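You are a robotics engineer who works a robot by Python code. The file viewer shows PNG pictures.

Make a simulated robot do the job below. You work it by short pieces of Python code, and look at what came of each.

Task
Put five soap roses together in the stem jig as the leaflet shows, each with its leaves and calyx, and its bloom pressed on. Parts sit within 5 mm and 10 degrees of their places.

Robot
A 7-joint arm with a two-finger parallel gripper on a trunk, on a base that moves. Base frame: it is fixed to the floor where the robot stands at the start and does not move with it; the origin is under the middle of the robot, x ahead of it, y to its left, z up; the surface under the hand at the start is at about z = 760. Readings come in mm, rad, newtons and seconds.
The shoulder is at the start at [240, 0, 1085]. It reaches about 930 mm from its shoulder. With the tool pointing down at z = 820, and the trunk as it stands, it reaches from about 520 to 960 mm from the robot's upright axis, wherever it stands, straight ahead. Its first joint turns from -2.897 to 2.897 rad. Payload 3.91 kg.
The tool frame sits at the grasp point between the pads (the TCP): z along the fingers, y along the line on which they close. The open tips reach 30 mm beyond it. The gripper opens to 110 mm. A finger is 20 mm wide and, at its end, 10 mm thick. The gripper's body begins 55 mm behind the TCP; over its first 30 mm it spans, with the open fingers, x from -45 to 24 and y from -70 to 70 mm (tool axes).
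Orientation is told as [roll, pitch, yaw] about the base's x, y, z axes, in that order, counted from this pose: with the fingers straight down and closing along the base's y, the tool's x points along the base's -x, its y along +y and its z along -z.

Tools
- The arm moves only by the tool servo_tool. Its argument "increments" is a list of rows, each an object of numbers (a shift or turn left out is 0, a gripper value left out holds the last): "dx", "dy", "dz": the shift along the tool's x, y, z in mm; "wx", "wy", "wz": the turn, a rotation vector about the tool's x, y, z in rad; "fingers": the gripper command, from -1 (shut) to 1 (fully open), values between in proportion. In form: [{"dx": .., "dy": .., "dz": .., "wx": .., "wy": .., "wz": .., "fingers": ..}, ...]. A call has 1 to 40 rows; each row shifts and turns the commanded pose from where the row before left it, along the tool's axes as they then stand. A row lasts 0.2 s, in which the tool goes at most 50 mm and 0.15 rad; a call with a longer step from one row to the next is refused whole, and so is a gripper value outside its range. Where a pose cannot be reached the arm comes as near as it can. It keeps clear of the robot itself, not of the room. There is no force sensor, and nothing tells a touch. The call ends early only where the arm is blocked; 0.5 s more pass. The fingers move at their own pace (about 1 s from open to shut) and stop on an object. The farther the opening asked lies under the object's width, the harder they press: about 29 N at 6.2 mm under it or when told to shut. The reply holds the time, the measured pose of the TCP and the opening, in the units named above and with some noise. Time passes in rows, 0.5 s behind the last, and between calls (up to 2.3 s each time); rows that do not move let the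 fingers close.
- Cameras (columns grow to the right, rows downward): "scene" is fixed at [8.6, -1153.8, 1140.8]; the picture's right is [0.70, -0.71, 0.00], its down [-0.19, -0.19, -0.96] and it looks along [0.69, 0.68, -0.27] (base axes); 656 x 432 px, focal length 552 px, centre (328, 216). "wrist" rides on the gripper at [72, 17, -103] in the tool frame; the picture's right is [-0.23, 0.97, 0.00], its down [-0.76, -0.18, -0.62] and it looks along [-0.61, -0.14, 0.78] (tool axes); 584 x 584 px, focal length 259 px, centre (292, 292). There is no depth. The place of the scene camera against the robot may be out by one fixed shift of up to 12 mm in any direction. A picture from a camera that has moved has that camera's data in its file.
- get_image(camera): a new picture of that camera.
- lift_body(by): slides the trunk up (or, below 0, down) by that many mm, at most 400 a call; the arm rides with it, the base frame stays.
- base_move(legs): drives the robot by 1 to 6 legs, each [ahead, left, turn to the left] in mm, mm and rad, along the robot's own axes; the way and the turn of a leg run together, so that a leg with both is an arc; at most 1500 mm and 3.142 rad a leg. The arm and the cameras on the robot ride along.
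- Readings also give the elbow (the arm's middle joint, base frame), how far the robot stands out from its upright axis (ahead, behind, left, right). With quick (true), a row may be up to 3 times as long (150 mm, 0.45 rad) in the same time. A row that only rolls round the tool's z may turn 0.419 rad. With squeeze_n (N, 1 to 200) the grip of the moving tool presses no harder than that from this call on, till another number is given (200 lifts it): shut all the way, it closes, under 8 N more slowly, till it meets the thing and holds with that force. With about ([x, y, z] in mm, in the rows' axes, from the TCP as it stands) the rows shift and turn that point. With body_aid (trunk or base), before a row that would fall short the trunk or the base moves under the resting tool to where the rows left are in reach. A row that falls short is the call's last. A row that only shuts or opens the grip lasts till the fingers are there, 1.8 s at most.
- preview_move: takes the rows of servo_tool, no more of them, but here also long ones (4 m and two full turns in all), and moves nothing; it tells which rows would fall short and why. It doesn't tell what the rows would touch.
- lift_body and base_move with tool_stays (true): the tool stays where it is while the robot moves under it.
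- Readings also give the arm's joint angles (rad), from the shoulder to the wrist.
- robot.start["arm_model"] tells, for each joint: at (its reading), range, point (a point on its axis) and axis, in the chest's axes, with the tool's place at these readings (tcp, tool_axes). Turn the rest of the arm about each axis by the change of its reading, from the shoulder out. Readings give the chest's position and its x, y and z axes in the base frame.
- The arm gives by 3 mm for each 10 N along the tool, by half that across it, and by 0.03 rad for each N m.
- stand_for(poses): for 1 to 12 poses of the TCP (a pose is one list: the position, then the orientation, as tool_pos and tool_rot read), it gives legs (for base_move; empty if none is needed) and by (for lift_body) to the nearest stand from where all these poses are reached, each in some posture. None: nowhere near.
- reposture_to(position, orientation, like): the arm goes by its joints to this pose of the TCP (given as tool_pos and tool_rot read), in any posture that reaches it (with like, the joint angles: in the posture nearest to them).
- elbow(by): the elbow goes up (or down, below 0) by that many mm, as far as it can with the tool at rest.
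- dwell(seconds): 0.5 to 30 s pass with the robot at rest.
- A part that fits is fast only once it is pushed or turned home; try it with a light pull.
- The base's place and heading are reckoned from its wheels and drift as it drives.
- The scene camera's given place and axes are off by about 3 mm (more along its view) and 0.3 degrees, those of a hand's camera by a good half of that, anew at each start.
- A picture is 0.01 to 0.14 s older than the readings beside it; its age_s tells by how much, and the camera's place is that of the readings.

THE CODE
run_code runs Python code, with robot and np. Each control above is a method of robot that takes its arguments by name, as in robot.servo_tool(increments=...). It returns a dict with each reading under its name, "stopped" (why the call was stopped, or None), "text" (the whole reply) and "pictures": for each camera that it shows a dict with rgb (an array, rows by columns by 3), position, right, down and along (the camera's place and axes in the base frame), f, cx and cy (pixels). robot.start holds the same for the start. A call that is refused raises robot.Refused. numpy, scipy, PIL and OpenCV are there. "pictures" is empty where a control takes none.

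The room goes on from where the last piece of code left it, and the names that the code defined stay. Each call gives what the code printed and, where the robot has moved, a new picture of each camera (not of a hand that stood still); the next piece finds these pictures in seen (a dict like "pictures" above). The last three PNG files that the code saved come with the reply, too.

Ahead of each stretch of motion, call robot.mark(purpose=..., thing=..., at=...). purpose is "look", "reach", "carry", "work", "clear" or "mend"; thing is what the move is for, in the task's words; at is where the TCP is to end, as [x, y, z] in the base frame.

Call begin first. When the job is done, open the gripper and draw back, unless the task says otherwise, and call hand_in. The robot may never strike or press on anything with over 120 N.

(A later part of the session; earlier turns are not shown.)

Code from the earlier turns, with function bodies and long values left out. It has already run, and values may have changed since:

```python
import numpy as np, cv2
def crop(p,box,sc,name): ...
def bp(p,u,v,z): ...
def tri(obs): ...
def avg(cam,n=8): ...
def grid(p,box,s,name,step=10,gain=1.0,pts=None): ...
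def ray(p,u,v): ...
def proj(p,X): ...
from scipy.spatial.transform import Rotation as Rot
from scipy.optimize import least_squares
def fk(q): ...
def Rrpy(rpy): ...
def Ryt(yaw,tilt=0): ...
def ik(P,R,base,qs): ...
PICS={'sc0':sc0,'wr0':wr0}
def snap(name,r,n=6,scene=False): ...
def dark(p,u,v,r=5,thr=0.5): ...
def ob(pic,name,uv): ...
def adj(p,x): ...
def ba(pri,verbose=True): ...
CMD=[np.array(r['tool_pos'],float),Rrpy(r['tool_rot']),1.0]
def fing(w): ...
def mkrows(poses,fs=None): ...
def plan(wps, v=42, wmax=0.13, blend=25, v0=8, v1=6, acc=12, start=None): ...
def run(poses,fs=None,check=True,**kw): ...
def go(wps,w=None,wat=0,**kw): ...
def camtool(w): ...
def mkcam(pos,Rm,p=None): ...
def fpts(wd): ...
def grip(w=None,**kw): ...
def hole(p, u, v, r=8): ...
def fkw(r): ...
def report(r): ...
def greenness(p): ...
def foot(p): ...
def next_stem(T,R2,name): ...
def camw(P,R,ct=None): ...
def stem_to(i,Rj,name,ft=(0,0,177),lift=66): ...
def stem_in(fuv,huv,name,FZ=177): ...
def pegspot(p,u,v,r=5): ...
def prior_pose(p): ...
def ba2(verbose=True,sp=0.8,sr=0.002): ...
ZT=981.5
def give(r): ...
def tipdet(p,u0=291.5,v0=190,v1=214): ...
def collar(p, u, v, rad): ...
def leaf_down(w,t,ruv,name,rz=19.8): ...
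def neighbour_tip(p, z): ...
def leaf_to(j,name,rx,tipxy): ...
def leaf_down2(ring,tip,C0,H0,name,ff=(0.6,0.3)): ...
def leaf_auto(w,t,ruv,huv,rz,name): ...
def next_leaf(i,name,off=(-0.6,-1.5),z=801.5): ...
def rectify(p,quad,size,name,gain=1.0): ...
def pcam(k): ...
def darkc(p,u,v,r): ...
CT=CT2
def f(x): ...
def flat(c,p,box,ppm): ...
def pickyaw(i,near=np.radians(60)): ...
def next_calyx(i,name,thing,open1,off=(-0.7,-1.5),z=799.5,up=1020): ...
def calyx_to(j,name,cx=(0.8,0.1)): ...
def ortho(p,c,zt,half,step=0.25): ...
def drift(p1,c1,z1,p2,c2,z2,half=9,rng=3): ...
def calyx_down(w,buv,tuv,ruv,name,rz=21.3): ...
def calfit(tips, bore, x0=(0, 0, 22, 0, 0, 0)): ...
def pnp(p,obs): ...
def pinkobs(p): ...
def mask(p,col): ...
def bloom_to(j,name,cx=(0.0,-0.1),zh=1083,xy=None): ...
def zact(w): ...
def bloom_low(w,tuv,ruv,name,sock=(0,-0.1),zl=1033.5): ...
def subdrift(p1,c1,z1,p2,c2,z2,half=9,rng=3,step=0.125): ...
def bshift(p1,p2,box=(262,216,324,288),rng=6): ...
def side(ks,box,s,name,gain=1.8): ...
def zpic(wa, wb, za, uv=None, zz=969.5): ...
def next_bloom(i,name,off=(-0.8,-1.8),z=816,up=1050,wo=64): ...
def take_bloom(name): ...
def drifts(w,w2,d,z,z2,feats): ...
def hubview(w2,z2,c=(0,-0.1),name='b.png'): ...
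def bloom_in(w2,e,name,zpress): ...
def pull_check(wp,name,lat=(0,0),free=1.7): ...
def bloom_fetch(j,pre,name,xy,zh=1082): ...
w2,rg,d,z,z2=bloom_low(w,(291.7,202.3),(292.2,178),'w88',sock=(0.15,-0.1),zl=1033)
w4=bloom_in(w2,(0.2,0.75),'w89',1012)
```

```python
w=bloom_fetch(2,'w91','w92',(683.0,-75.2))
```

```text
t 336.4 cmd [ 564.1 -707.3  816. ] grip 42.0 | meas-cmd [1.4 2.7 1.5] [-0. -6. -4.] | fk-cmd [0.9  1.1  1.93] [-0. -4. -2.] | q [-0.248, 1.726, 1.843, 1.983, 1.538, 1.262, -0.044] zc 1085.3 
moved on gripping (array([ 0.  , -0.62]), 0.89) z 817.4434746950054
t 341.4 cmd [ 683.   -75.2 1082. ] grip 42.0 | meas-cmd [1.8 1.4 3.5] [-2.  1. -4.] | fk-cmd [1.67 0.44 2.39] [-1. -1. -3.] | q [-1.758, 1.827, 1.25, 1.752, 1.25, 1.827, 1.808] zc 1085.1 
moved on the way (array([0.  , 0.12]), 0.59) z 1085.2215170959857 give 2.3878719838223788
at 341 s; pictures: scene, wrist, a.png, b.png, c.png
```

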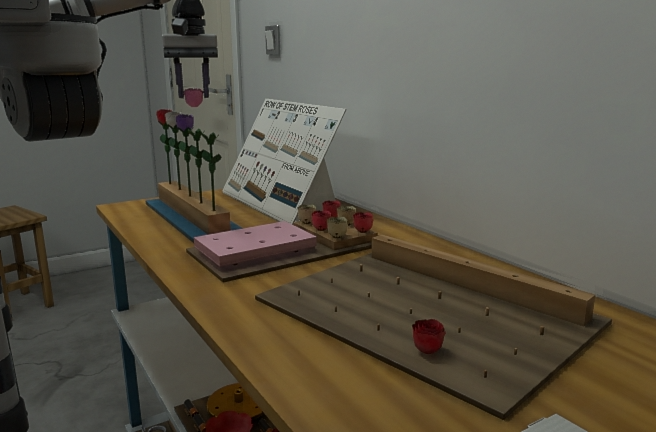

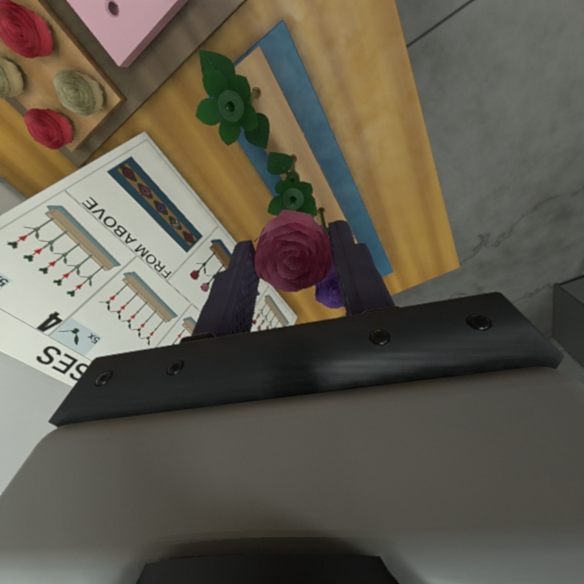

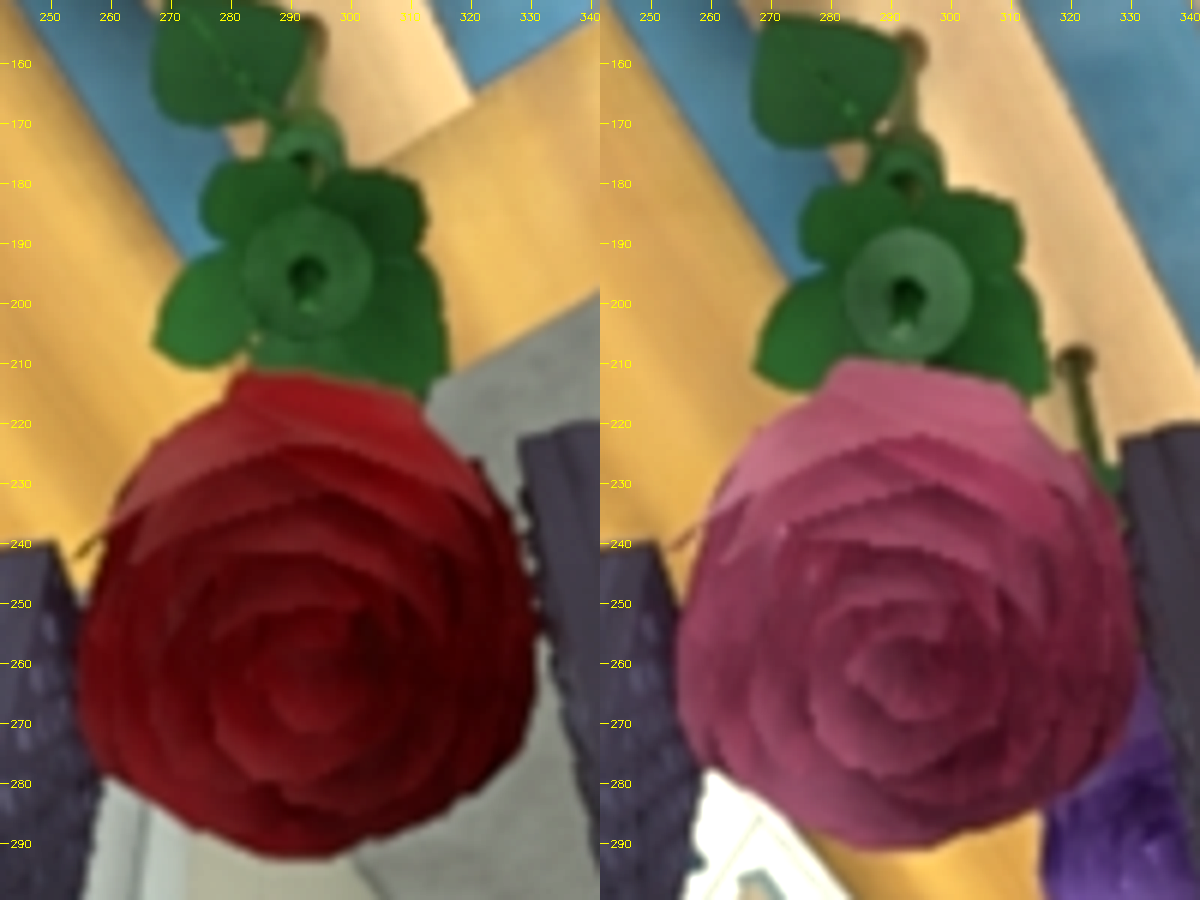

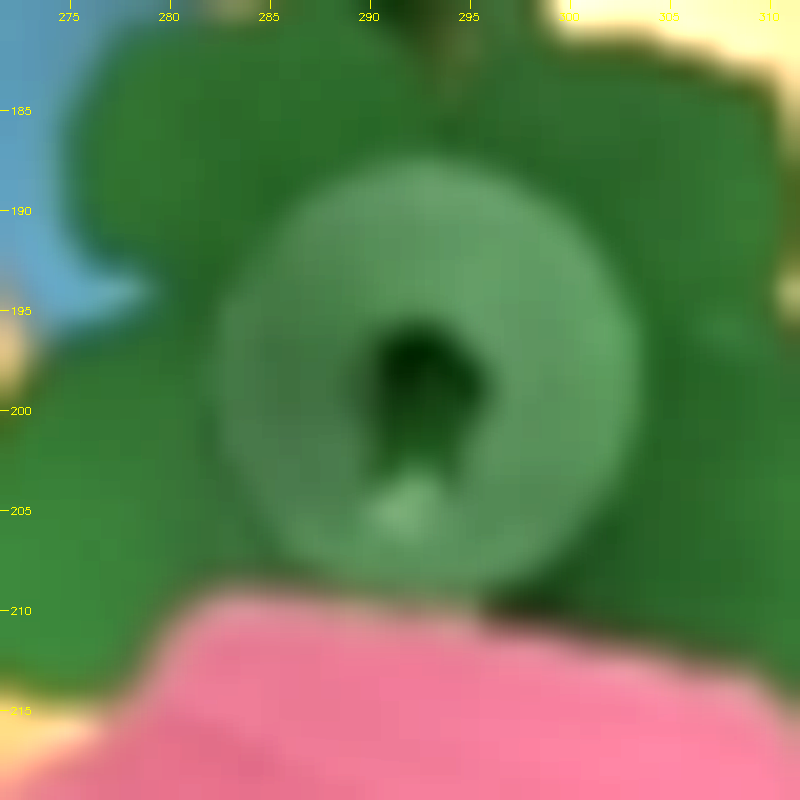

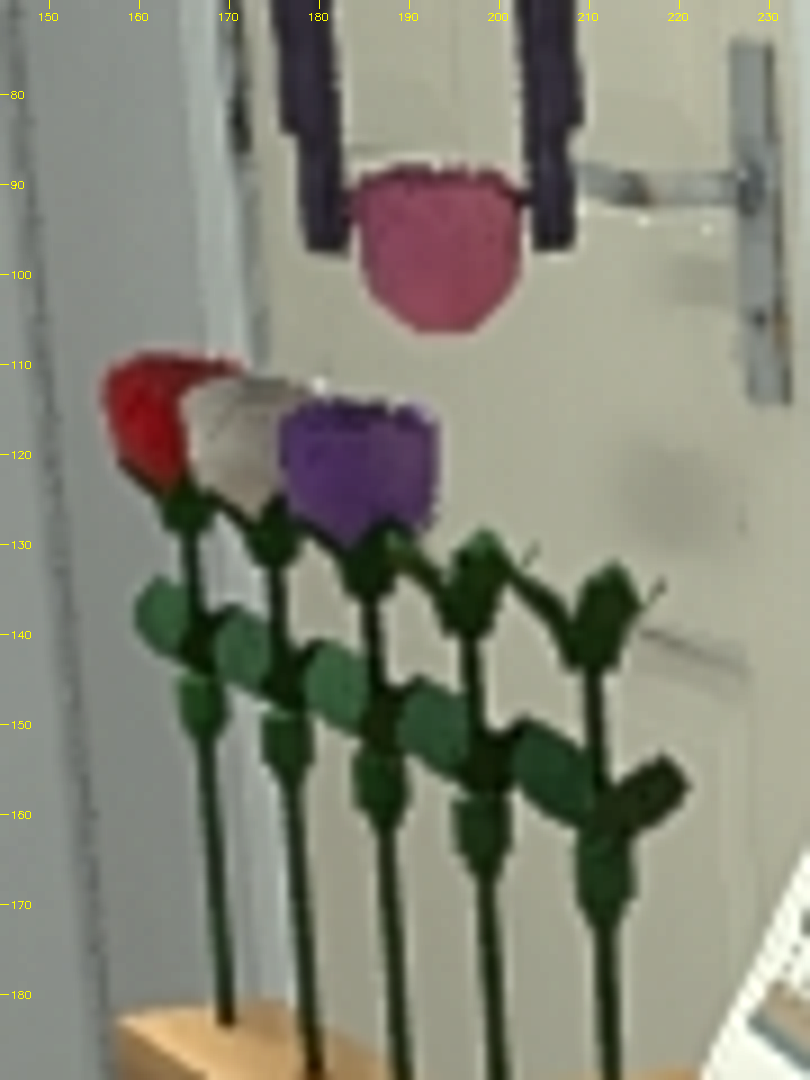

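```python
w=PICS['w92']; z=zact(w); print('hub',bp(CT,292.8,198.6,z-969.5))
w2,rg,d,z,z2=bloom_low(w,(292.1,204.5),(292.3,180),'w93',sock=(0.9,-0.1),zl=1033)
o=drifts(w,w2,d,z,z2,[('hub1',(230,106),969.5,11),('ringfront',(292.3,175.5),918.6,4),('leaf',(276,161),935,13),('hole2',(294,156.5),816.4,4),('hole3',(320.5,209),816.4,5)])
hubview(w2,z2,(0.9,-0.1))
```

```text
hub [ -1.72   0.18 115.72]
z 1085.2215170959857 tip [ -2.21  -0.56 103.72] ring [ -0.62   0.11 166.62] shift [-3.11 -0.46  0.  ]
t 342.7 cmd [ 685.    -72.77 1033.  ] grip 42.0 | meas-cmd [3.5  0.67 1.9 ] [ 0.  0. -4.] | fk-cmd [2.9  0.24 2.81] [-0. -3. -3.] | q [-1.782, 1.822, 1.363, 1.806, 1.276, 1.705, 1.815] zc 1085.0 
z2 1034.9375317301597 give 2.8081731331183164
hub1 [ 70.  -27.7 115.7] [1.38 0.5 ] 0.923
ringfront [  3.5   1.1 166.6] [2.   0.88] 0.921
leaf [ 22.8  -9.4 150.2] [1.75 0.88] 0.965
hole2 [  0.    2.7 268.8] [2.  0.5] 0.985
hole3 [-76.6  25.1 268.8] [2.88 0.38] 0.957
at 343 s; pictures: scene, wrist, a.png, c.png, b.png
```

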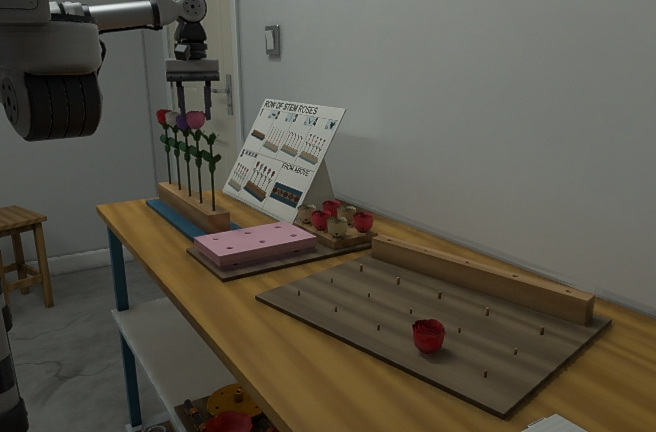

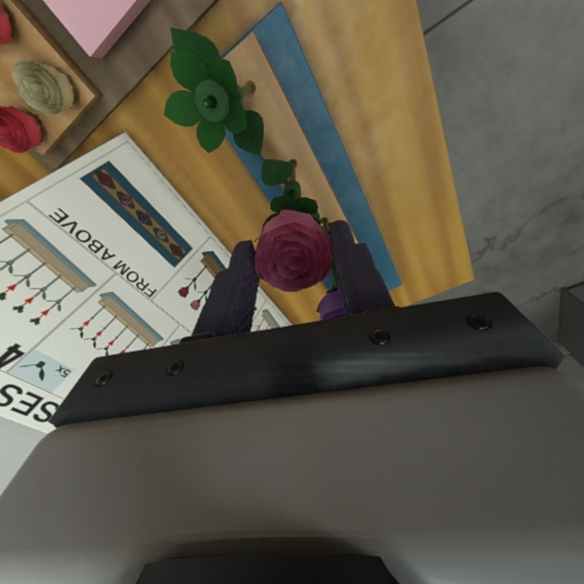

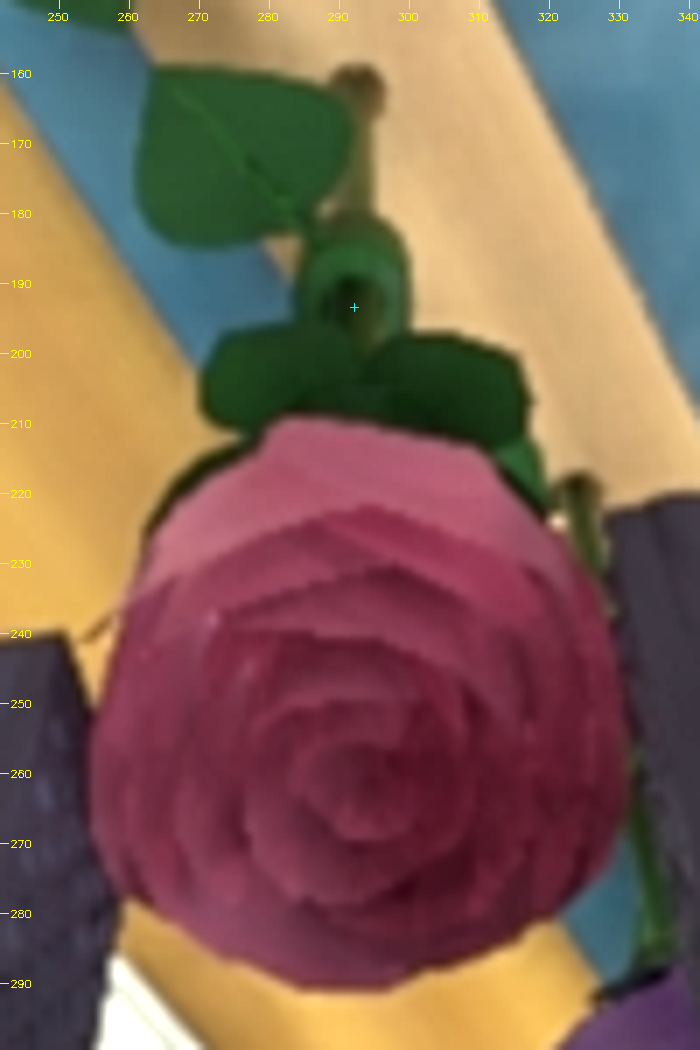

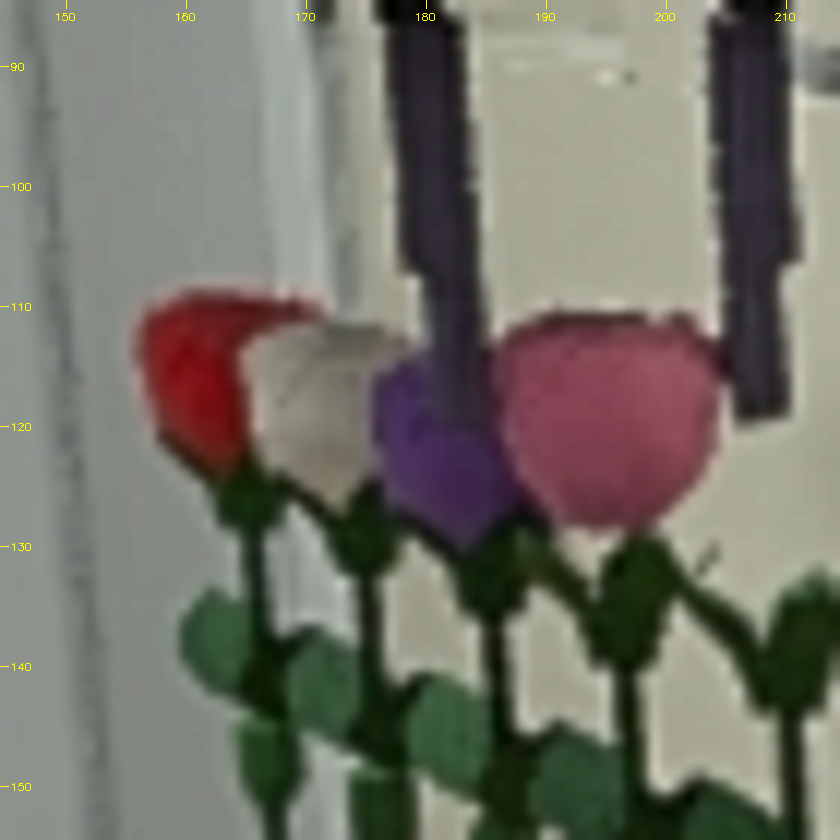

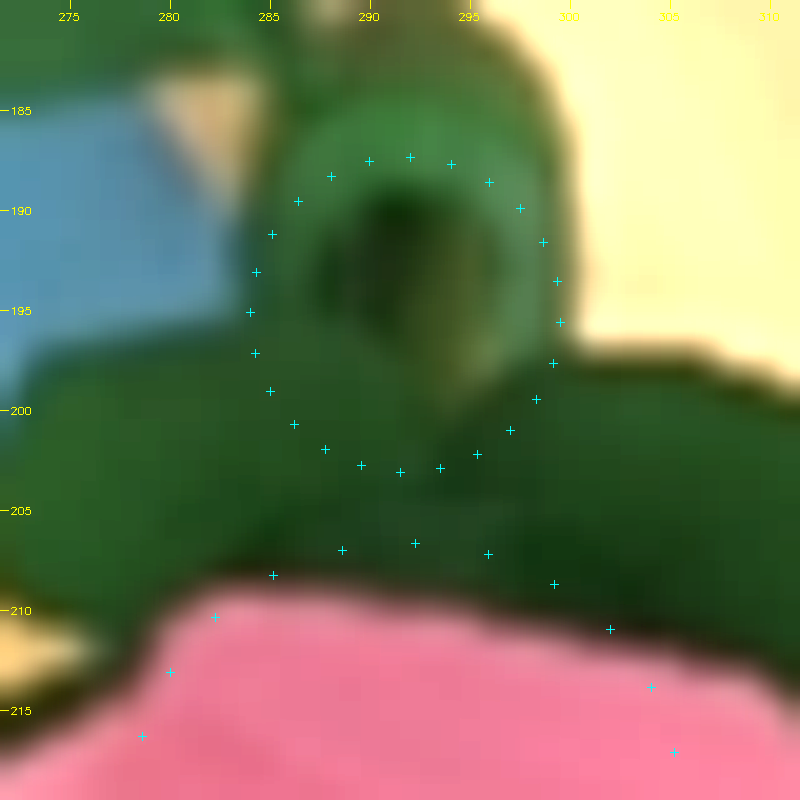

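```python
def relfit(w,w2,d,z,z2,feats,tip):
    P1=[];UV=[]
    for nm,uv,zz,half in feats:
        c=bp(CT,*uv,z-zz); e,q=subdrift(w,c,z-zz,w2,c-d,z2-zz,half=half,rng=4)
        if q<0.85: print('skip',nm,q); continue
        c2=c-d+e; c2[2]=z2-zz; P1.append(c); UV.append(proj(CT,c2))
    P1=np.array(P1); UV=np.array(UV); t0=np.array([-d[0],-d[1],z2-z])
    def tf(y,P): return Rot.from_rotvec(y[3:6]).apply(P)+t0+y[:3]
    def f(y): return np.r_[((proj(CT,tf(y,P1))-UV)/0.3).ravel(),y[:2]/3,y[2]/1.0,y[3:]/0.003]
    s=least_squares(f,np.zeros(6),loss='soft_l1',f_scale=1.5); print('fit',np.round(s.x[:3],2),np.round(s.x[3:]*1000,1),'res px',np.round(s.fun[:-6]*0.3,1))
    return tf(s.x,np.array(tip))
tip=bp(CT,292.1,204.5,z-ZT)
fe=[('hub1',(230,106),969.5,11),('ringfront',(292.3,175.5),918.6,4),('leaf',(276,161),935,13),('hole2',(294,156.5),816.4,4),('hole3',(320.5,209),816.4,5),('hole1',(257,92),816.4,5),('jigc',(256.5,48),816.4,8),('matc',(283,21),762,10),('sep',(310,184),981,4),('sep2',(277,183),981,4)]
print(relfit(w,w2,d,z,z2,fe,tip))
```

```text
skip matc 0.15951403975486755
fit [1.23 0.59 1.6 ] [ 0.1  1.1 -1.3] res px [ 0.7 -0.  -0.2  0.2 -0.2  0.1  0.1  0.1  0.2  0.4 -0.1  0.1 -0.1 -0.5  0.2 -0.8 -0.7  0.2]
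[ 2.25  0.48 55.04]
at 343 s; pictures: none, as the robot has not moved
```

```python
R=CMD[1]; e=np.array([1.4,0.55,0]); T=CMD[0]+R@e+[0,0,-1.8]
r=go([(T,R,2)],v0=2,v1=2)
w3=snap('w94',r,10,True); z3=zact(w3); print(z3,give(r),bshift(w2,w3))
fe=[('hub1',(211,101),969.5,11),('ring',(292,190),918.6,6),('leaf',(276,171),935,12),('hole2',(293,161),816.4,4),('hole3',(324,220),816.4,4),('hole1',(250,88),816.4,5),('jigc',(252,33),816.4,8),('sep',(314,201),981,4),('sep2',(274,200),981,4)]
tip3=relfit(w2,w3,e,z2,z3,fe,[2.35,0.48,z2-ZT]); print(tip3)
```

```text
t 343.4 cmd [ 683.81  -73.68 1031.2 ] grip 42.0 | meas-cmd [2.09 2.38 3.  ] [-1. -1. -4.] | fk-cmd [2.06 0.71 2.14] [-0. -1. -3.] | q [-1.787, 1.819, 1.365, 1.815, 1.278, 1.703, 1.812] zc 1085.0 
1034.0935879784834 2.135744702807642 (array([0.25, 0.38]), 0.77)
fit [-0.05 -0.12 -1.06] [-0.2 -0.  -0.4] res px [ 0.1 -0.2 -0.2  0.1 -0.1  0.1  0.  -0.4 -0.  -0.2  0.2  0.2 -0.1  0.1  0.  -0.1  0.   0.3]
[ 0.9  -0.18 51.53]
at 343 s; pictures: scene, wrist
```

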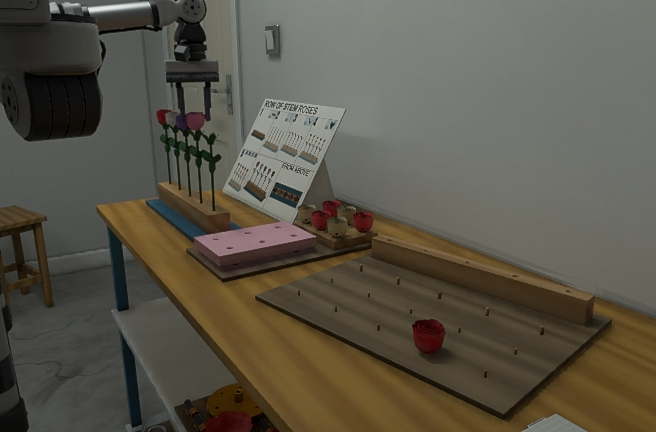

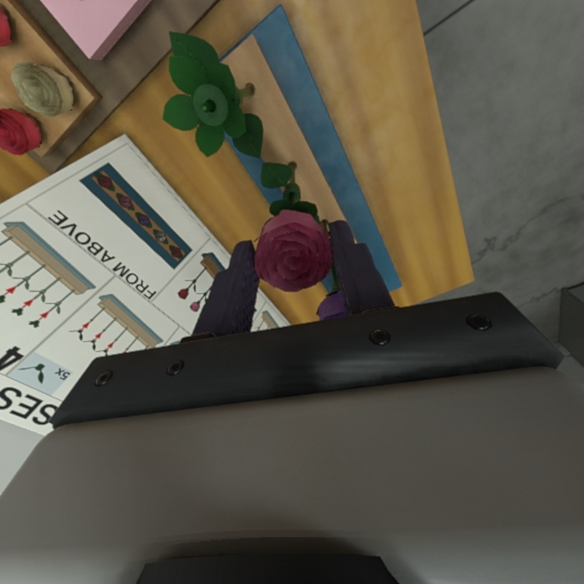

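```python
w4=bloom_in(w3,(0,0),'w95',1011)
```

```text
t 344.5 cmd [ 683.81  -73.68 1022.7 ] grip 42.0 | meas-cmd [1.79 2.18 2.9 ] [-1. -1. -4.] | fk-cmd [2.2  0.87 2.23] [-1. -2. -3.] | q [-1.789, 1.808, 1.377, 1.824, 1.29, 1.691, 1.81] zc 1085.0 
entered: z 1025.4965170959858 dz -8.597070882497519 give 0.09156181082903458 bloom moved [0.   0.12] 0.78
t 345.7 cmd [ 683.81  -73.68 1011.  ] grip 42.0 | meas-cmd [ 2.49  1.18 10.1 ] [ 1. -5. -2.] | fk-cmd [2.5  0.24 7.81] [-1. -3. -3.] | q [-1.789, 1.801, 1.384, 1.831, 1.299, 1.684, 1.806] zc 1084.1 
pressed: z 1020.9493029893558 give 5.6744381076182435 bloom moved (array([0.12, 0.12]), 0.87)
at 346 s; pictures: scene, wrist, a.png, b.png
```

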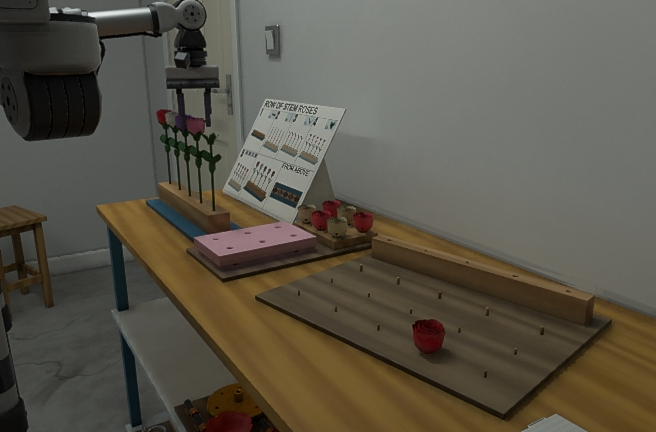

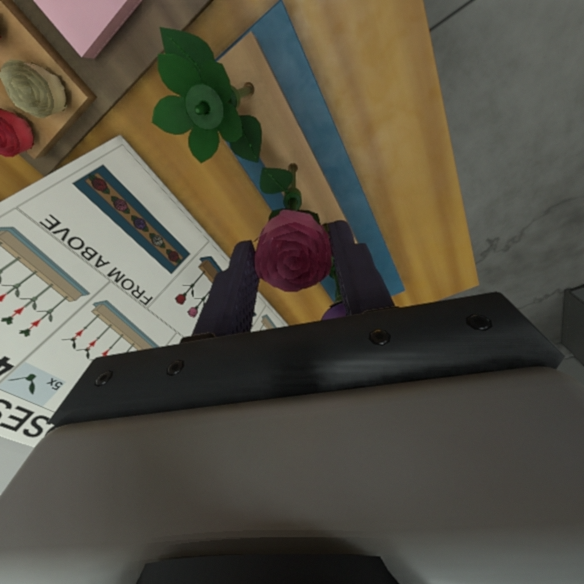

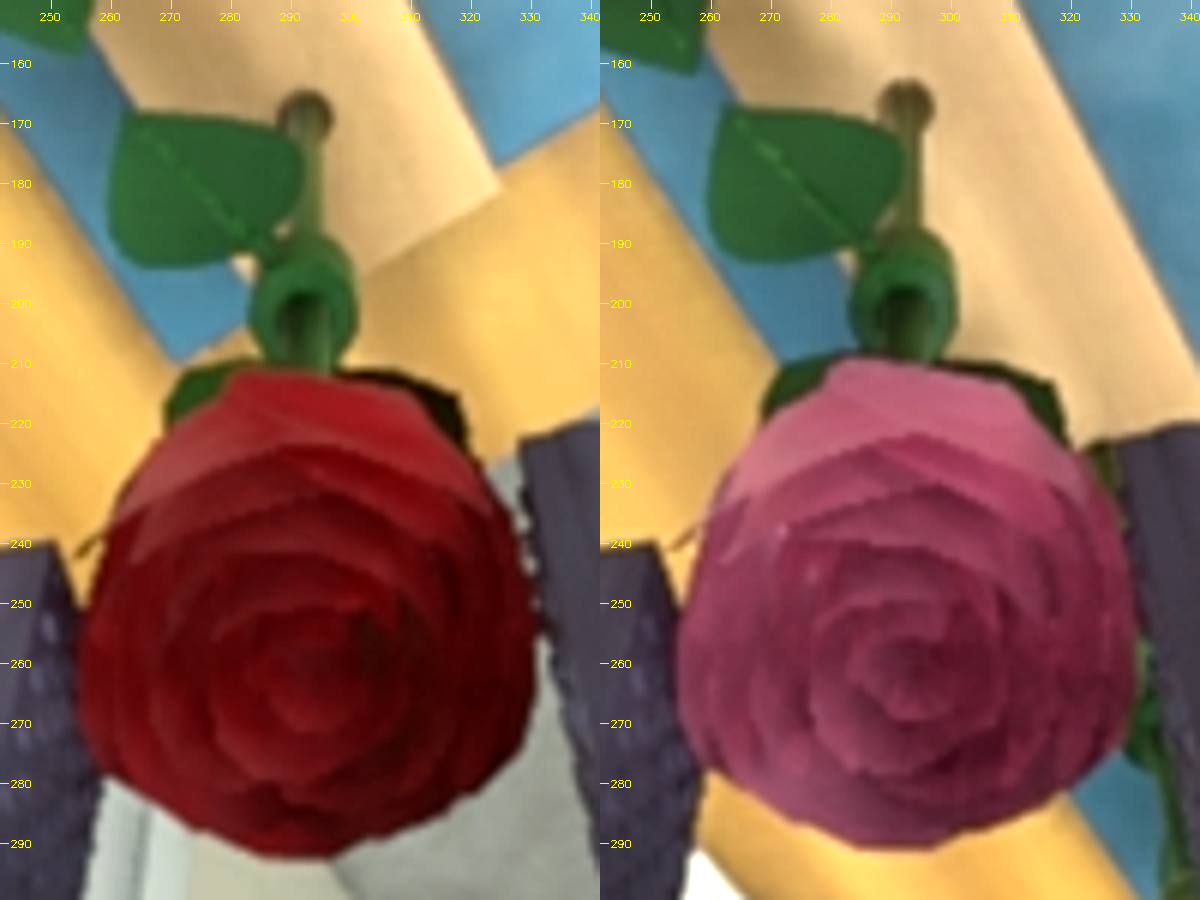

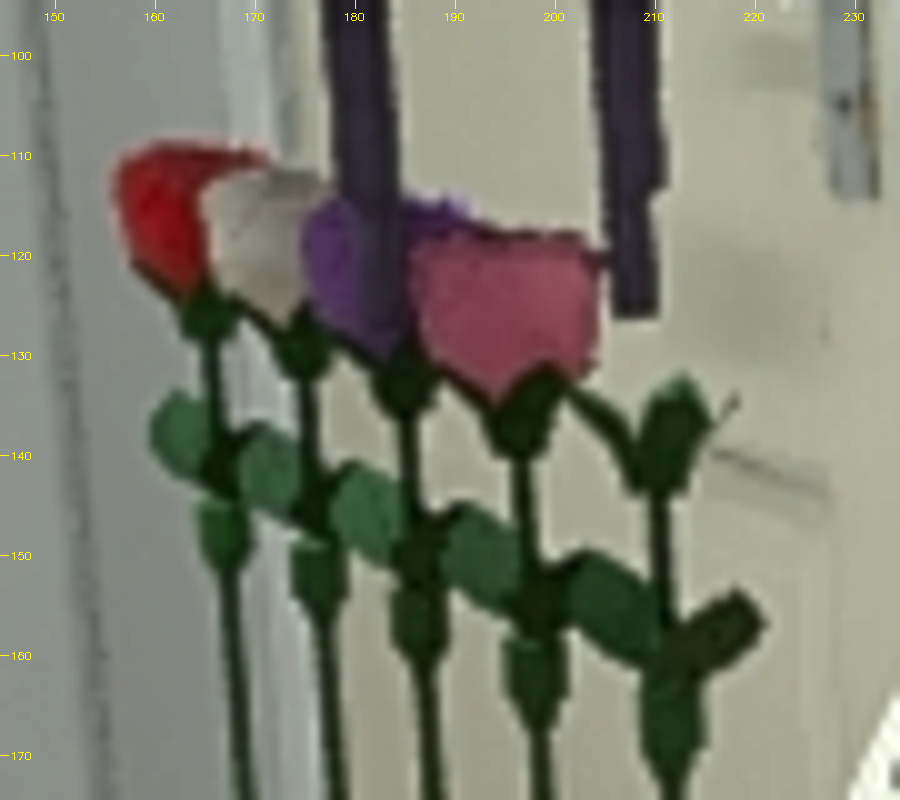

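```python
pull_check(w4,'w96',lat=(0.3,0.3),free=2.8)
```

```text
t 347.0 cmd [ 683.81  -73.68 1023.15] grip 42.0 | meas-cmd [1.69 1.28 1.15] [-2. -2. -3.] | fk-cmd [1.68 0.85 2.24] [-1. -4. -2.] | q [-1.791, 1.808, 1.375, 1.826, 1.29, 1.691, 1.808] zc 1084.9 
lifted 3.3173277362700446 bloom (array([0., 0.]), 0.93) ring [ 0.12 -0.12] 0.58 leaf [0. 0.] 0.93
t 347.8 cmd [ 683.39  -73.79 1017.35] grip 42.0 | meas-cmd [1.21 2.49 3.05] [-3. -4. -3.] | fk-cmd [2.32 1.42 3.95] [-0. -3. -2.] | q [-1.791, 1.803, 1.382, 1.829, 1.297, 1.686, 1.808] zc 1085.1 
down: z 1020.6365306781111 give 3.9497318747469308
at 348 s; pictures: scene, wrist, a.png, b.png, c.png
```

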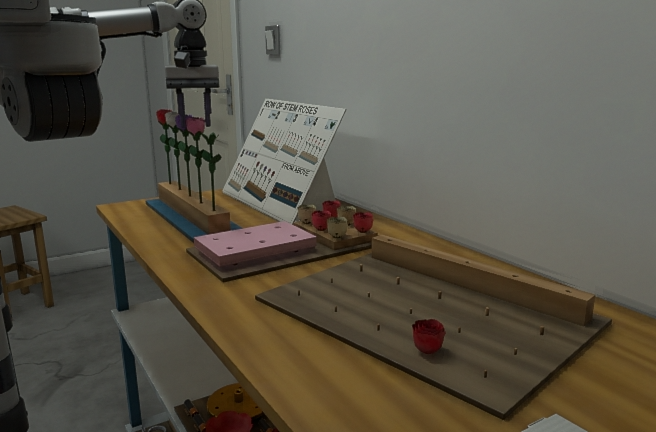

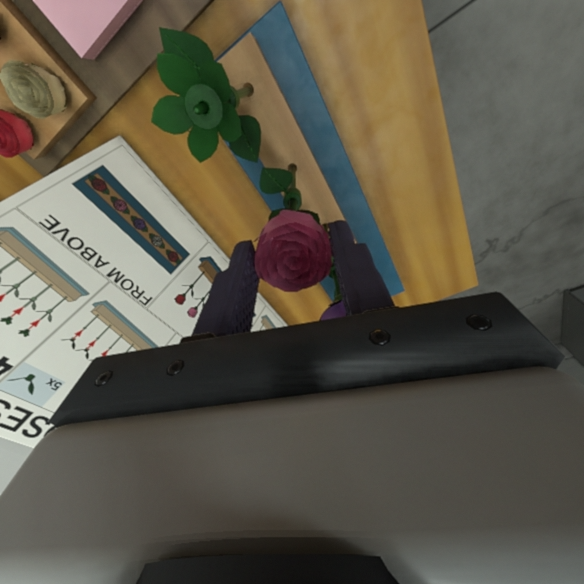

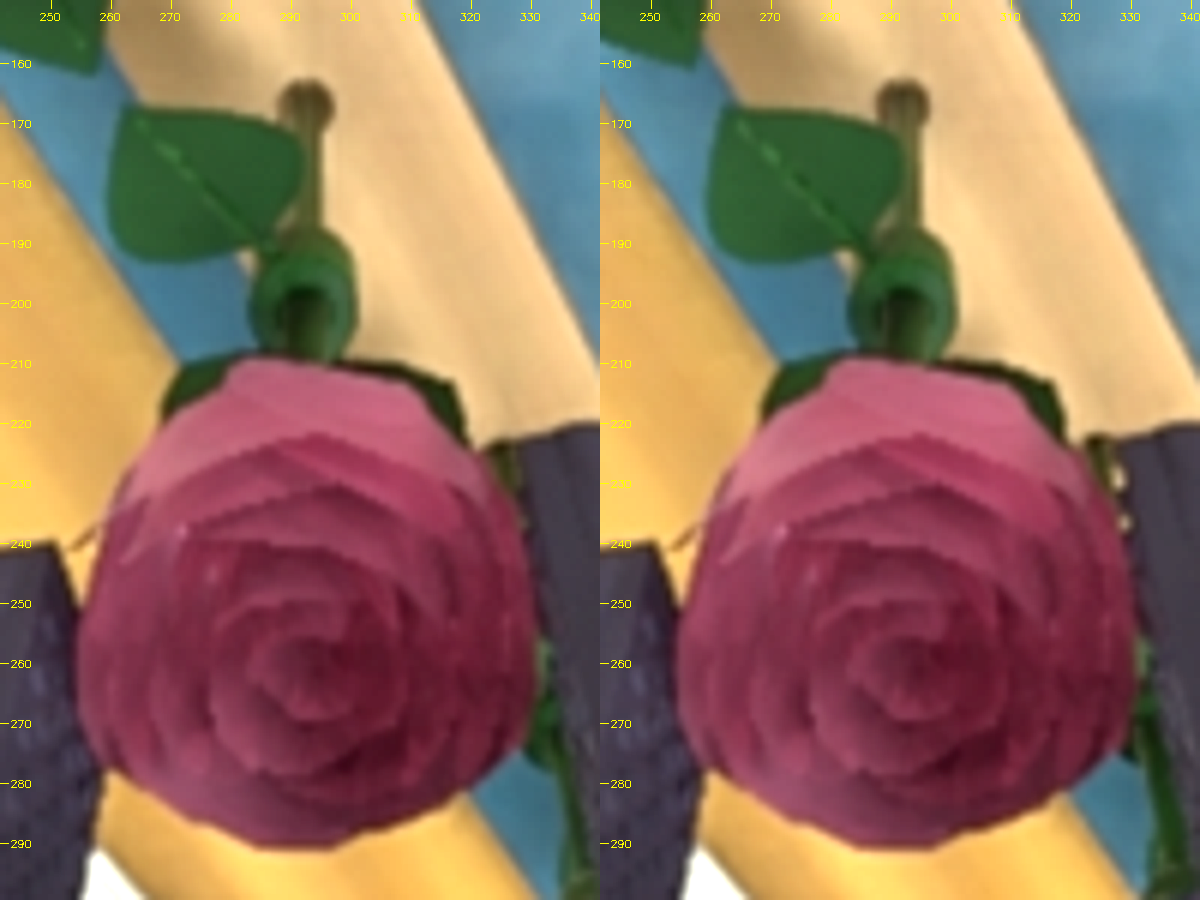

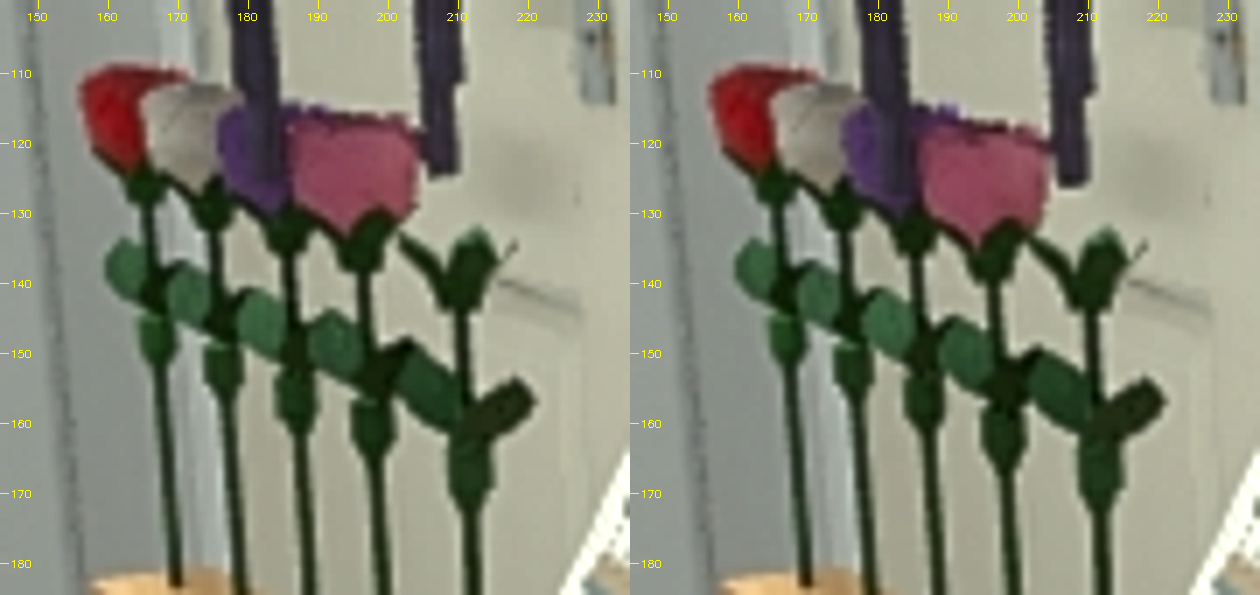

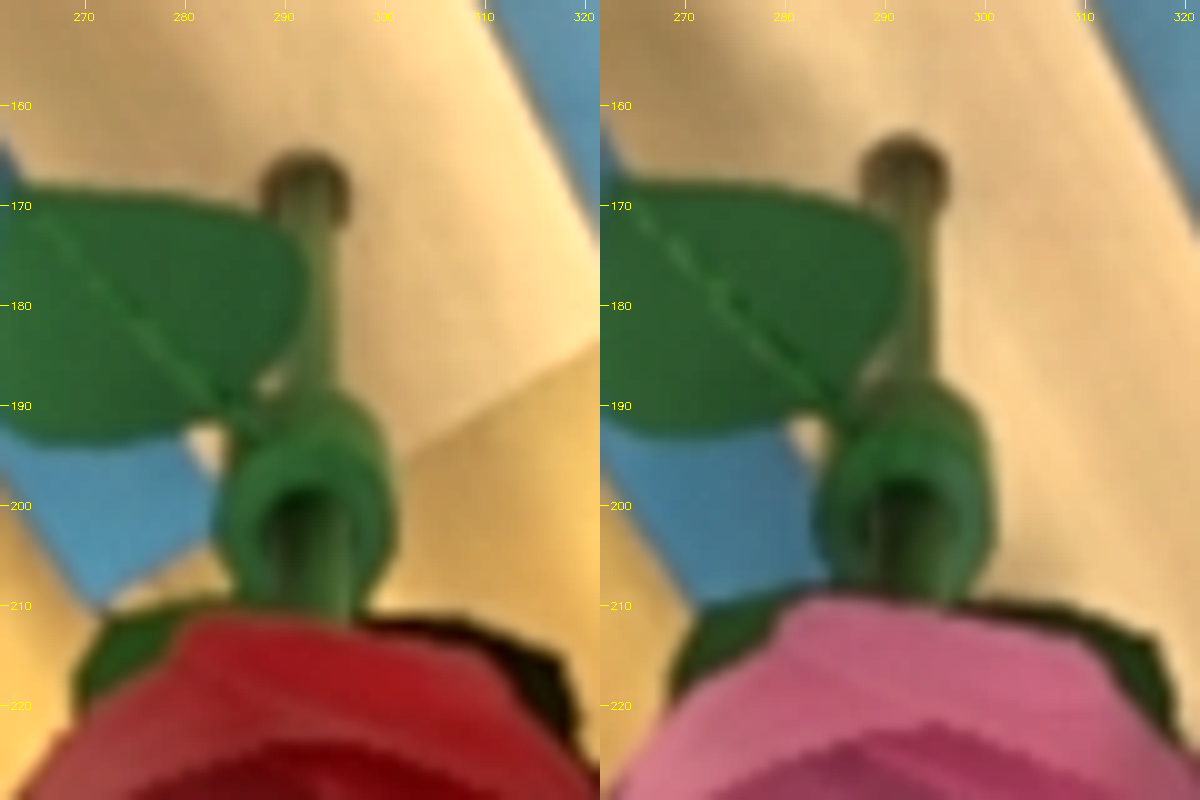

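```python
w=next_bloom(4,'w97')
```

```text
t 348.5 cmd [ 683.39  -73.79 1017.35] grip 63.9 | meas-cmd [1.91 1.79 2.35] [-3. -4. -3.] | fk-cmd [2.15 0.37 1.62] [-2. -3. -3.] | q [-1.791, 1.799, 1.384, 1.833, 1.299, 1.684, 1.806] zc 1085.0 
t 354.2 cmd [ 563.4  -791.25  816.  ] grip 63.9 | meas-cmd [1.5  2.05 2.  ] [-1. -4. -6.] | fk-cmd [ 0.77 -0.08  2.08] [-0. -4. -6.] | q [-0.024, 1.702, 1.845, 1.721, 1.482, 1.283, 0.003] zc 1084.9
at 354 s; pictures: scene, wrist, b.png, a.png, c.png
```

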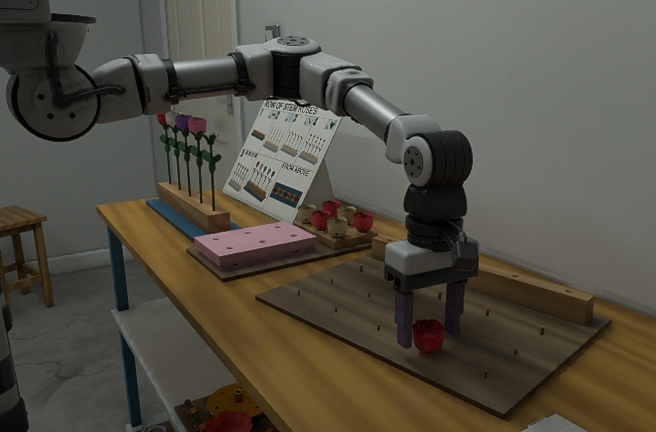

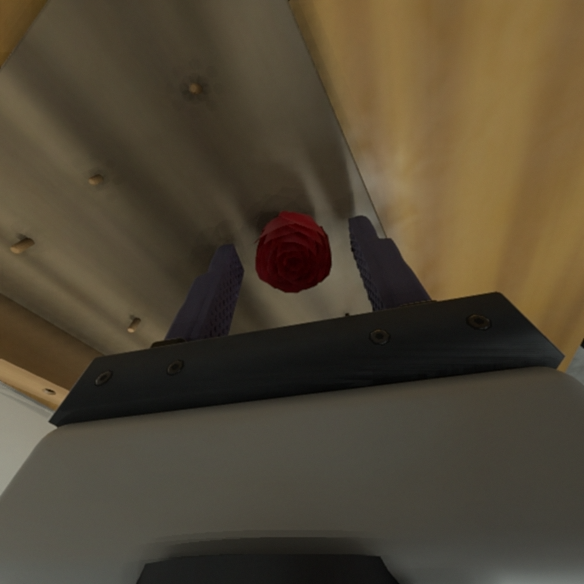

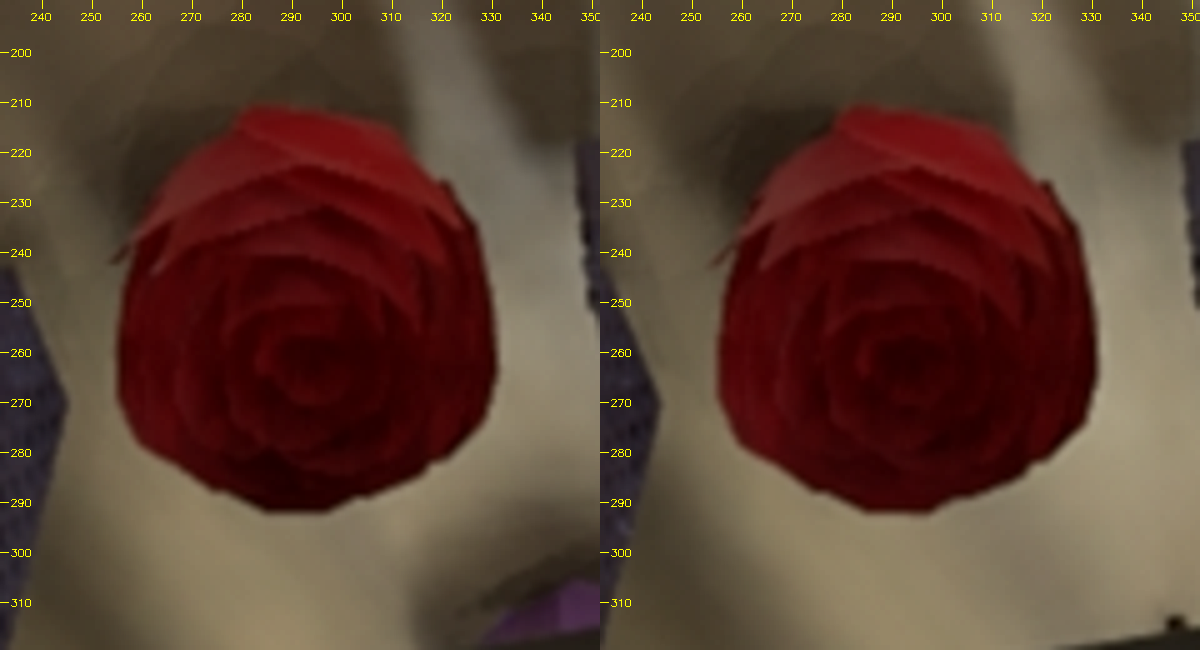

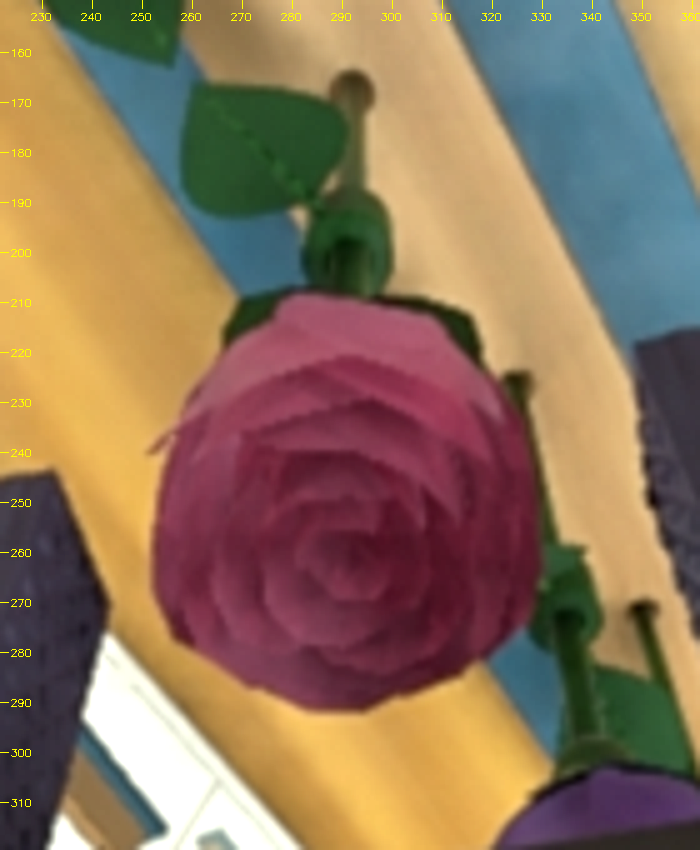

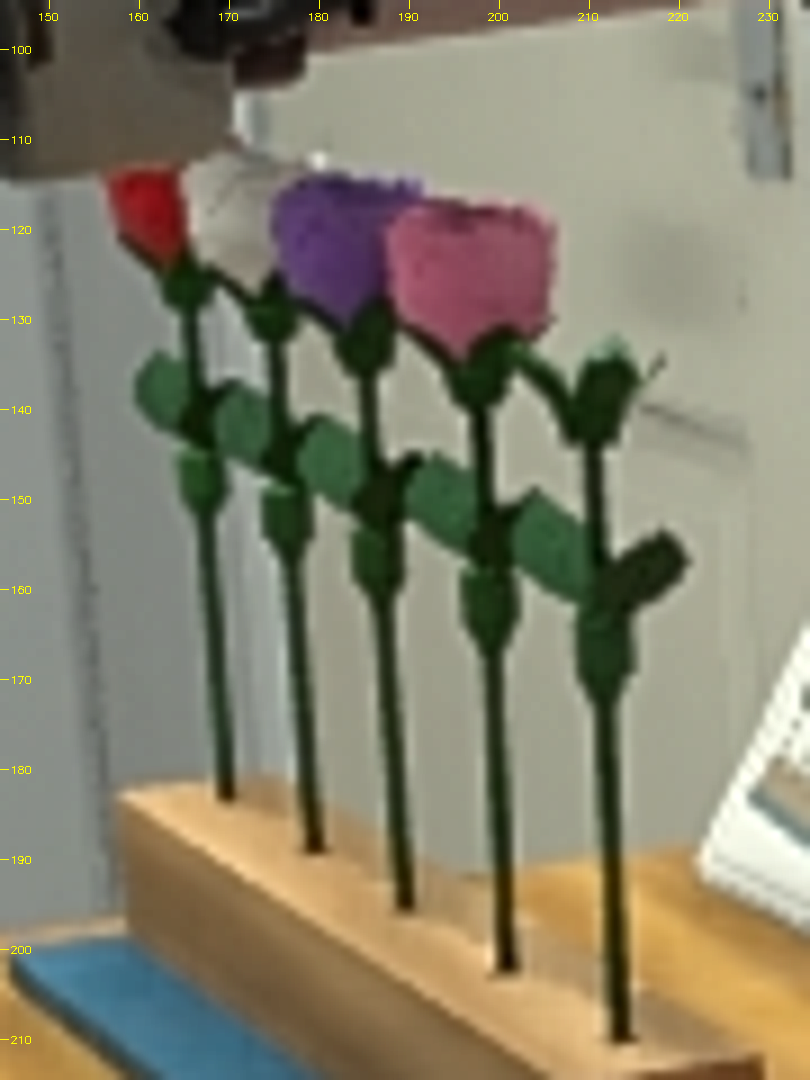

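```python
side(['w92'],(200,75,270,135),12,'a.png',gain=2)
side(['w97a'],(175,70,265,140),10,'b.png',gain=2)
side(['w94'],(175,70,265,140),10,'c.png',gain=2)
```

```text
at 354 s; pictures: a.png, b.png, c.png
```

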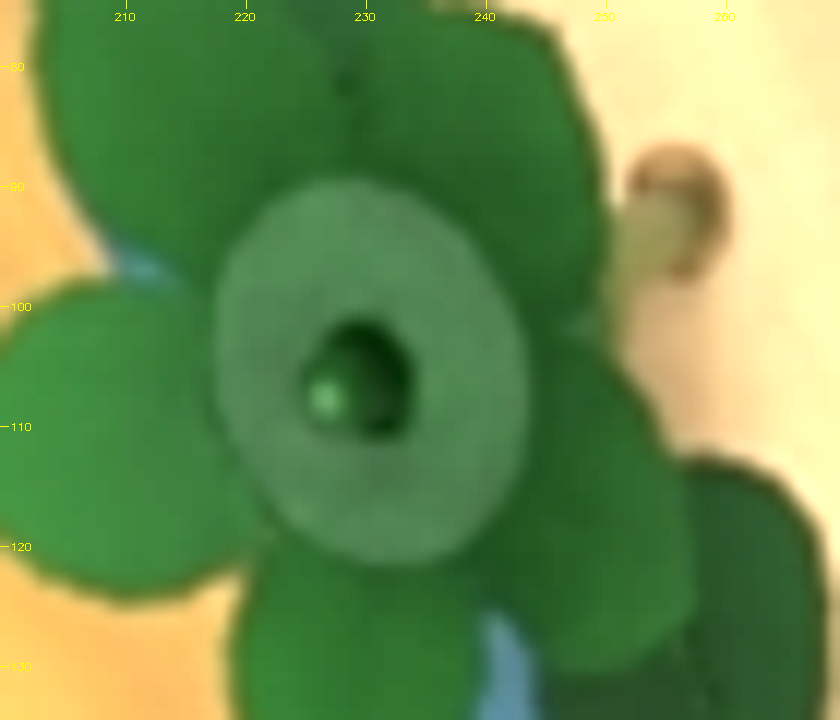

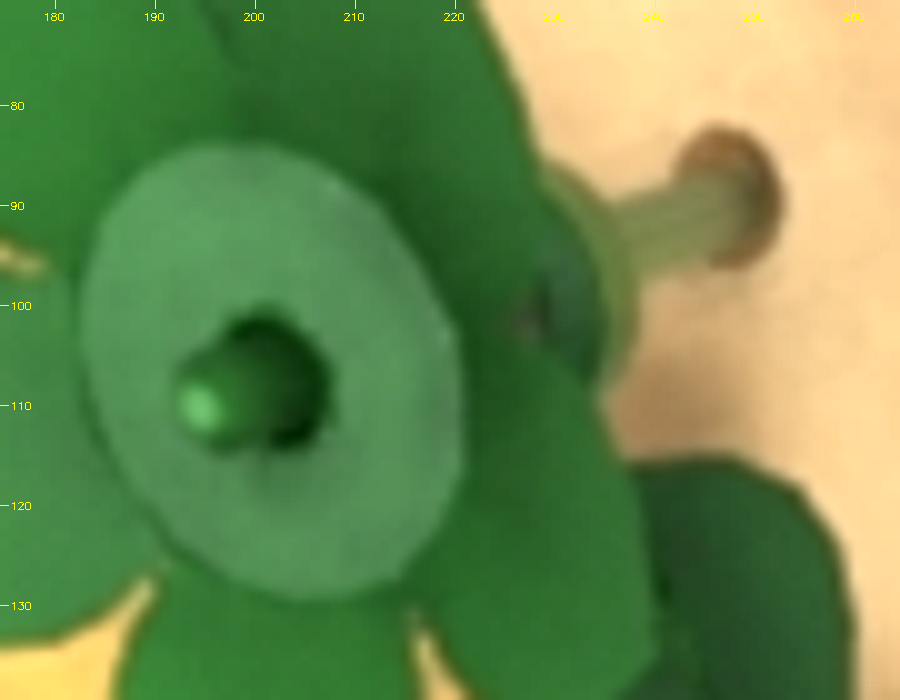

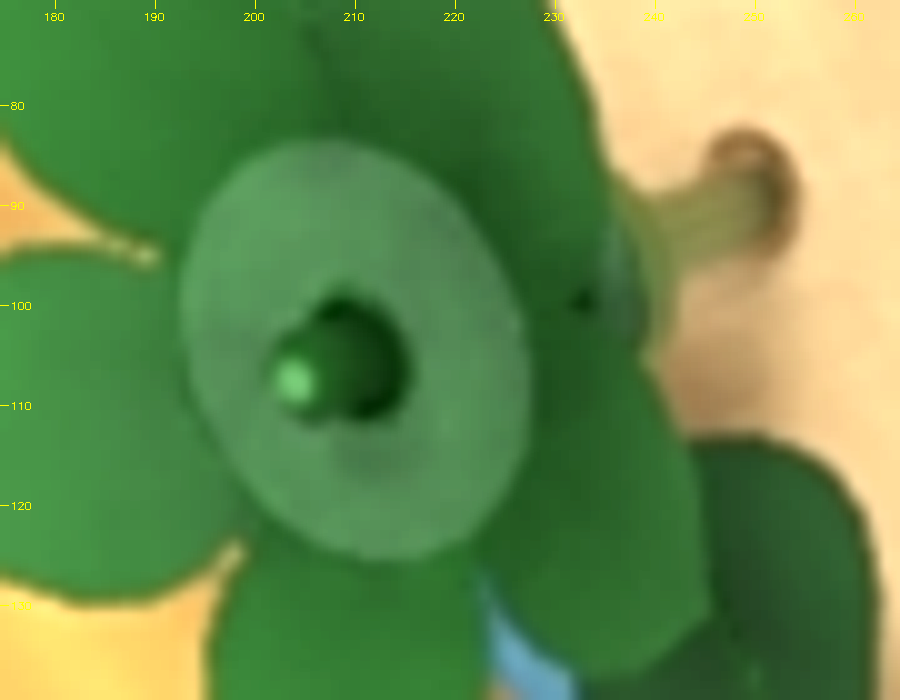

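```python
for k,t,hb,h in [('w92',(226.7,107.6),(230.3,106.0),(256.3,92.3)),('w97a',(194.6,110.2),(201.5,107.6),(247.3,89.3)),('w94',(203.9,107.6),(210,105.4),(249.4,89.2))]:
    c=pcam(k); a=bp(c,*t,ZT); b=bp(c,*hb,969.5); d_=bp(c,*h,816.4); print(k,a,b,d_,'lean',a-d_, np.degrees(np.linalg.norm((a-d_)[:2])/165))
```

```text
w92 [ 671.67 -148.13  981.5 ] [ 671.38 -148.2   969.5 ] [ 666.49 -150.5   816.4 ] lean [  5.18   2.38 165.1 ] 1.9796932242422307
w97a [ 672.27 -148.46  981.5 ] [ 672.18 -148.77  969.5 ] [ 667.21 -151.5   816.4 ] lean [  5.06   3.04 165.1 ] 2.049159001970987
w94 [ 671.81 -147.69  981.5 ] [ 671.55 -147.83  969.5 ] [ 666.67 -150.51  816.4 ] lean [  5.14   2.83 165.1 ] 2.0372605827787433
at 354 s; pictures: none, as the robot has not moved
```

```python
w=bloom_fetch(1,'w97','w98',(670.1,-149.6))
```

```text
t 355.8 cmd [ 563.4  -791.25  816.  ] grip 41.9 | meas-cmd [1.5  2.05 1.9 ] [-1. -4. -6.] | fk-cmd [-0.02  0.18  2.  ] [ 0. -4. -8.] | q [-0.024, 1.702, 1.845, 1.723, 1.482, 1.283, 0.003] zc 1084.9 
moved on gripping (array([0.  , 0.12]), 0.9) z 818.0205421673322
t 360.8 cmd [ 670.1 -149.6 1082. ] grip 41.9 | meas-cmd [2.1 4.4 2.8] [-3. -3. -1.] | fk-cmd [1.59 2.08 0.96] [-3. -2. -2.] | q [-1.738, 1.852, 1.213, 1.92, 1.173, 1.791, 1.606] zc 1083.3 
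moved on the way (array([0.12, 0.12]), 0.62) z 1084.87836135297 give 0.9552295114494882
at 361 s; pictures: scene, wrist, a.png, b.png, c.png
```

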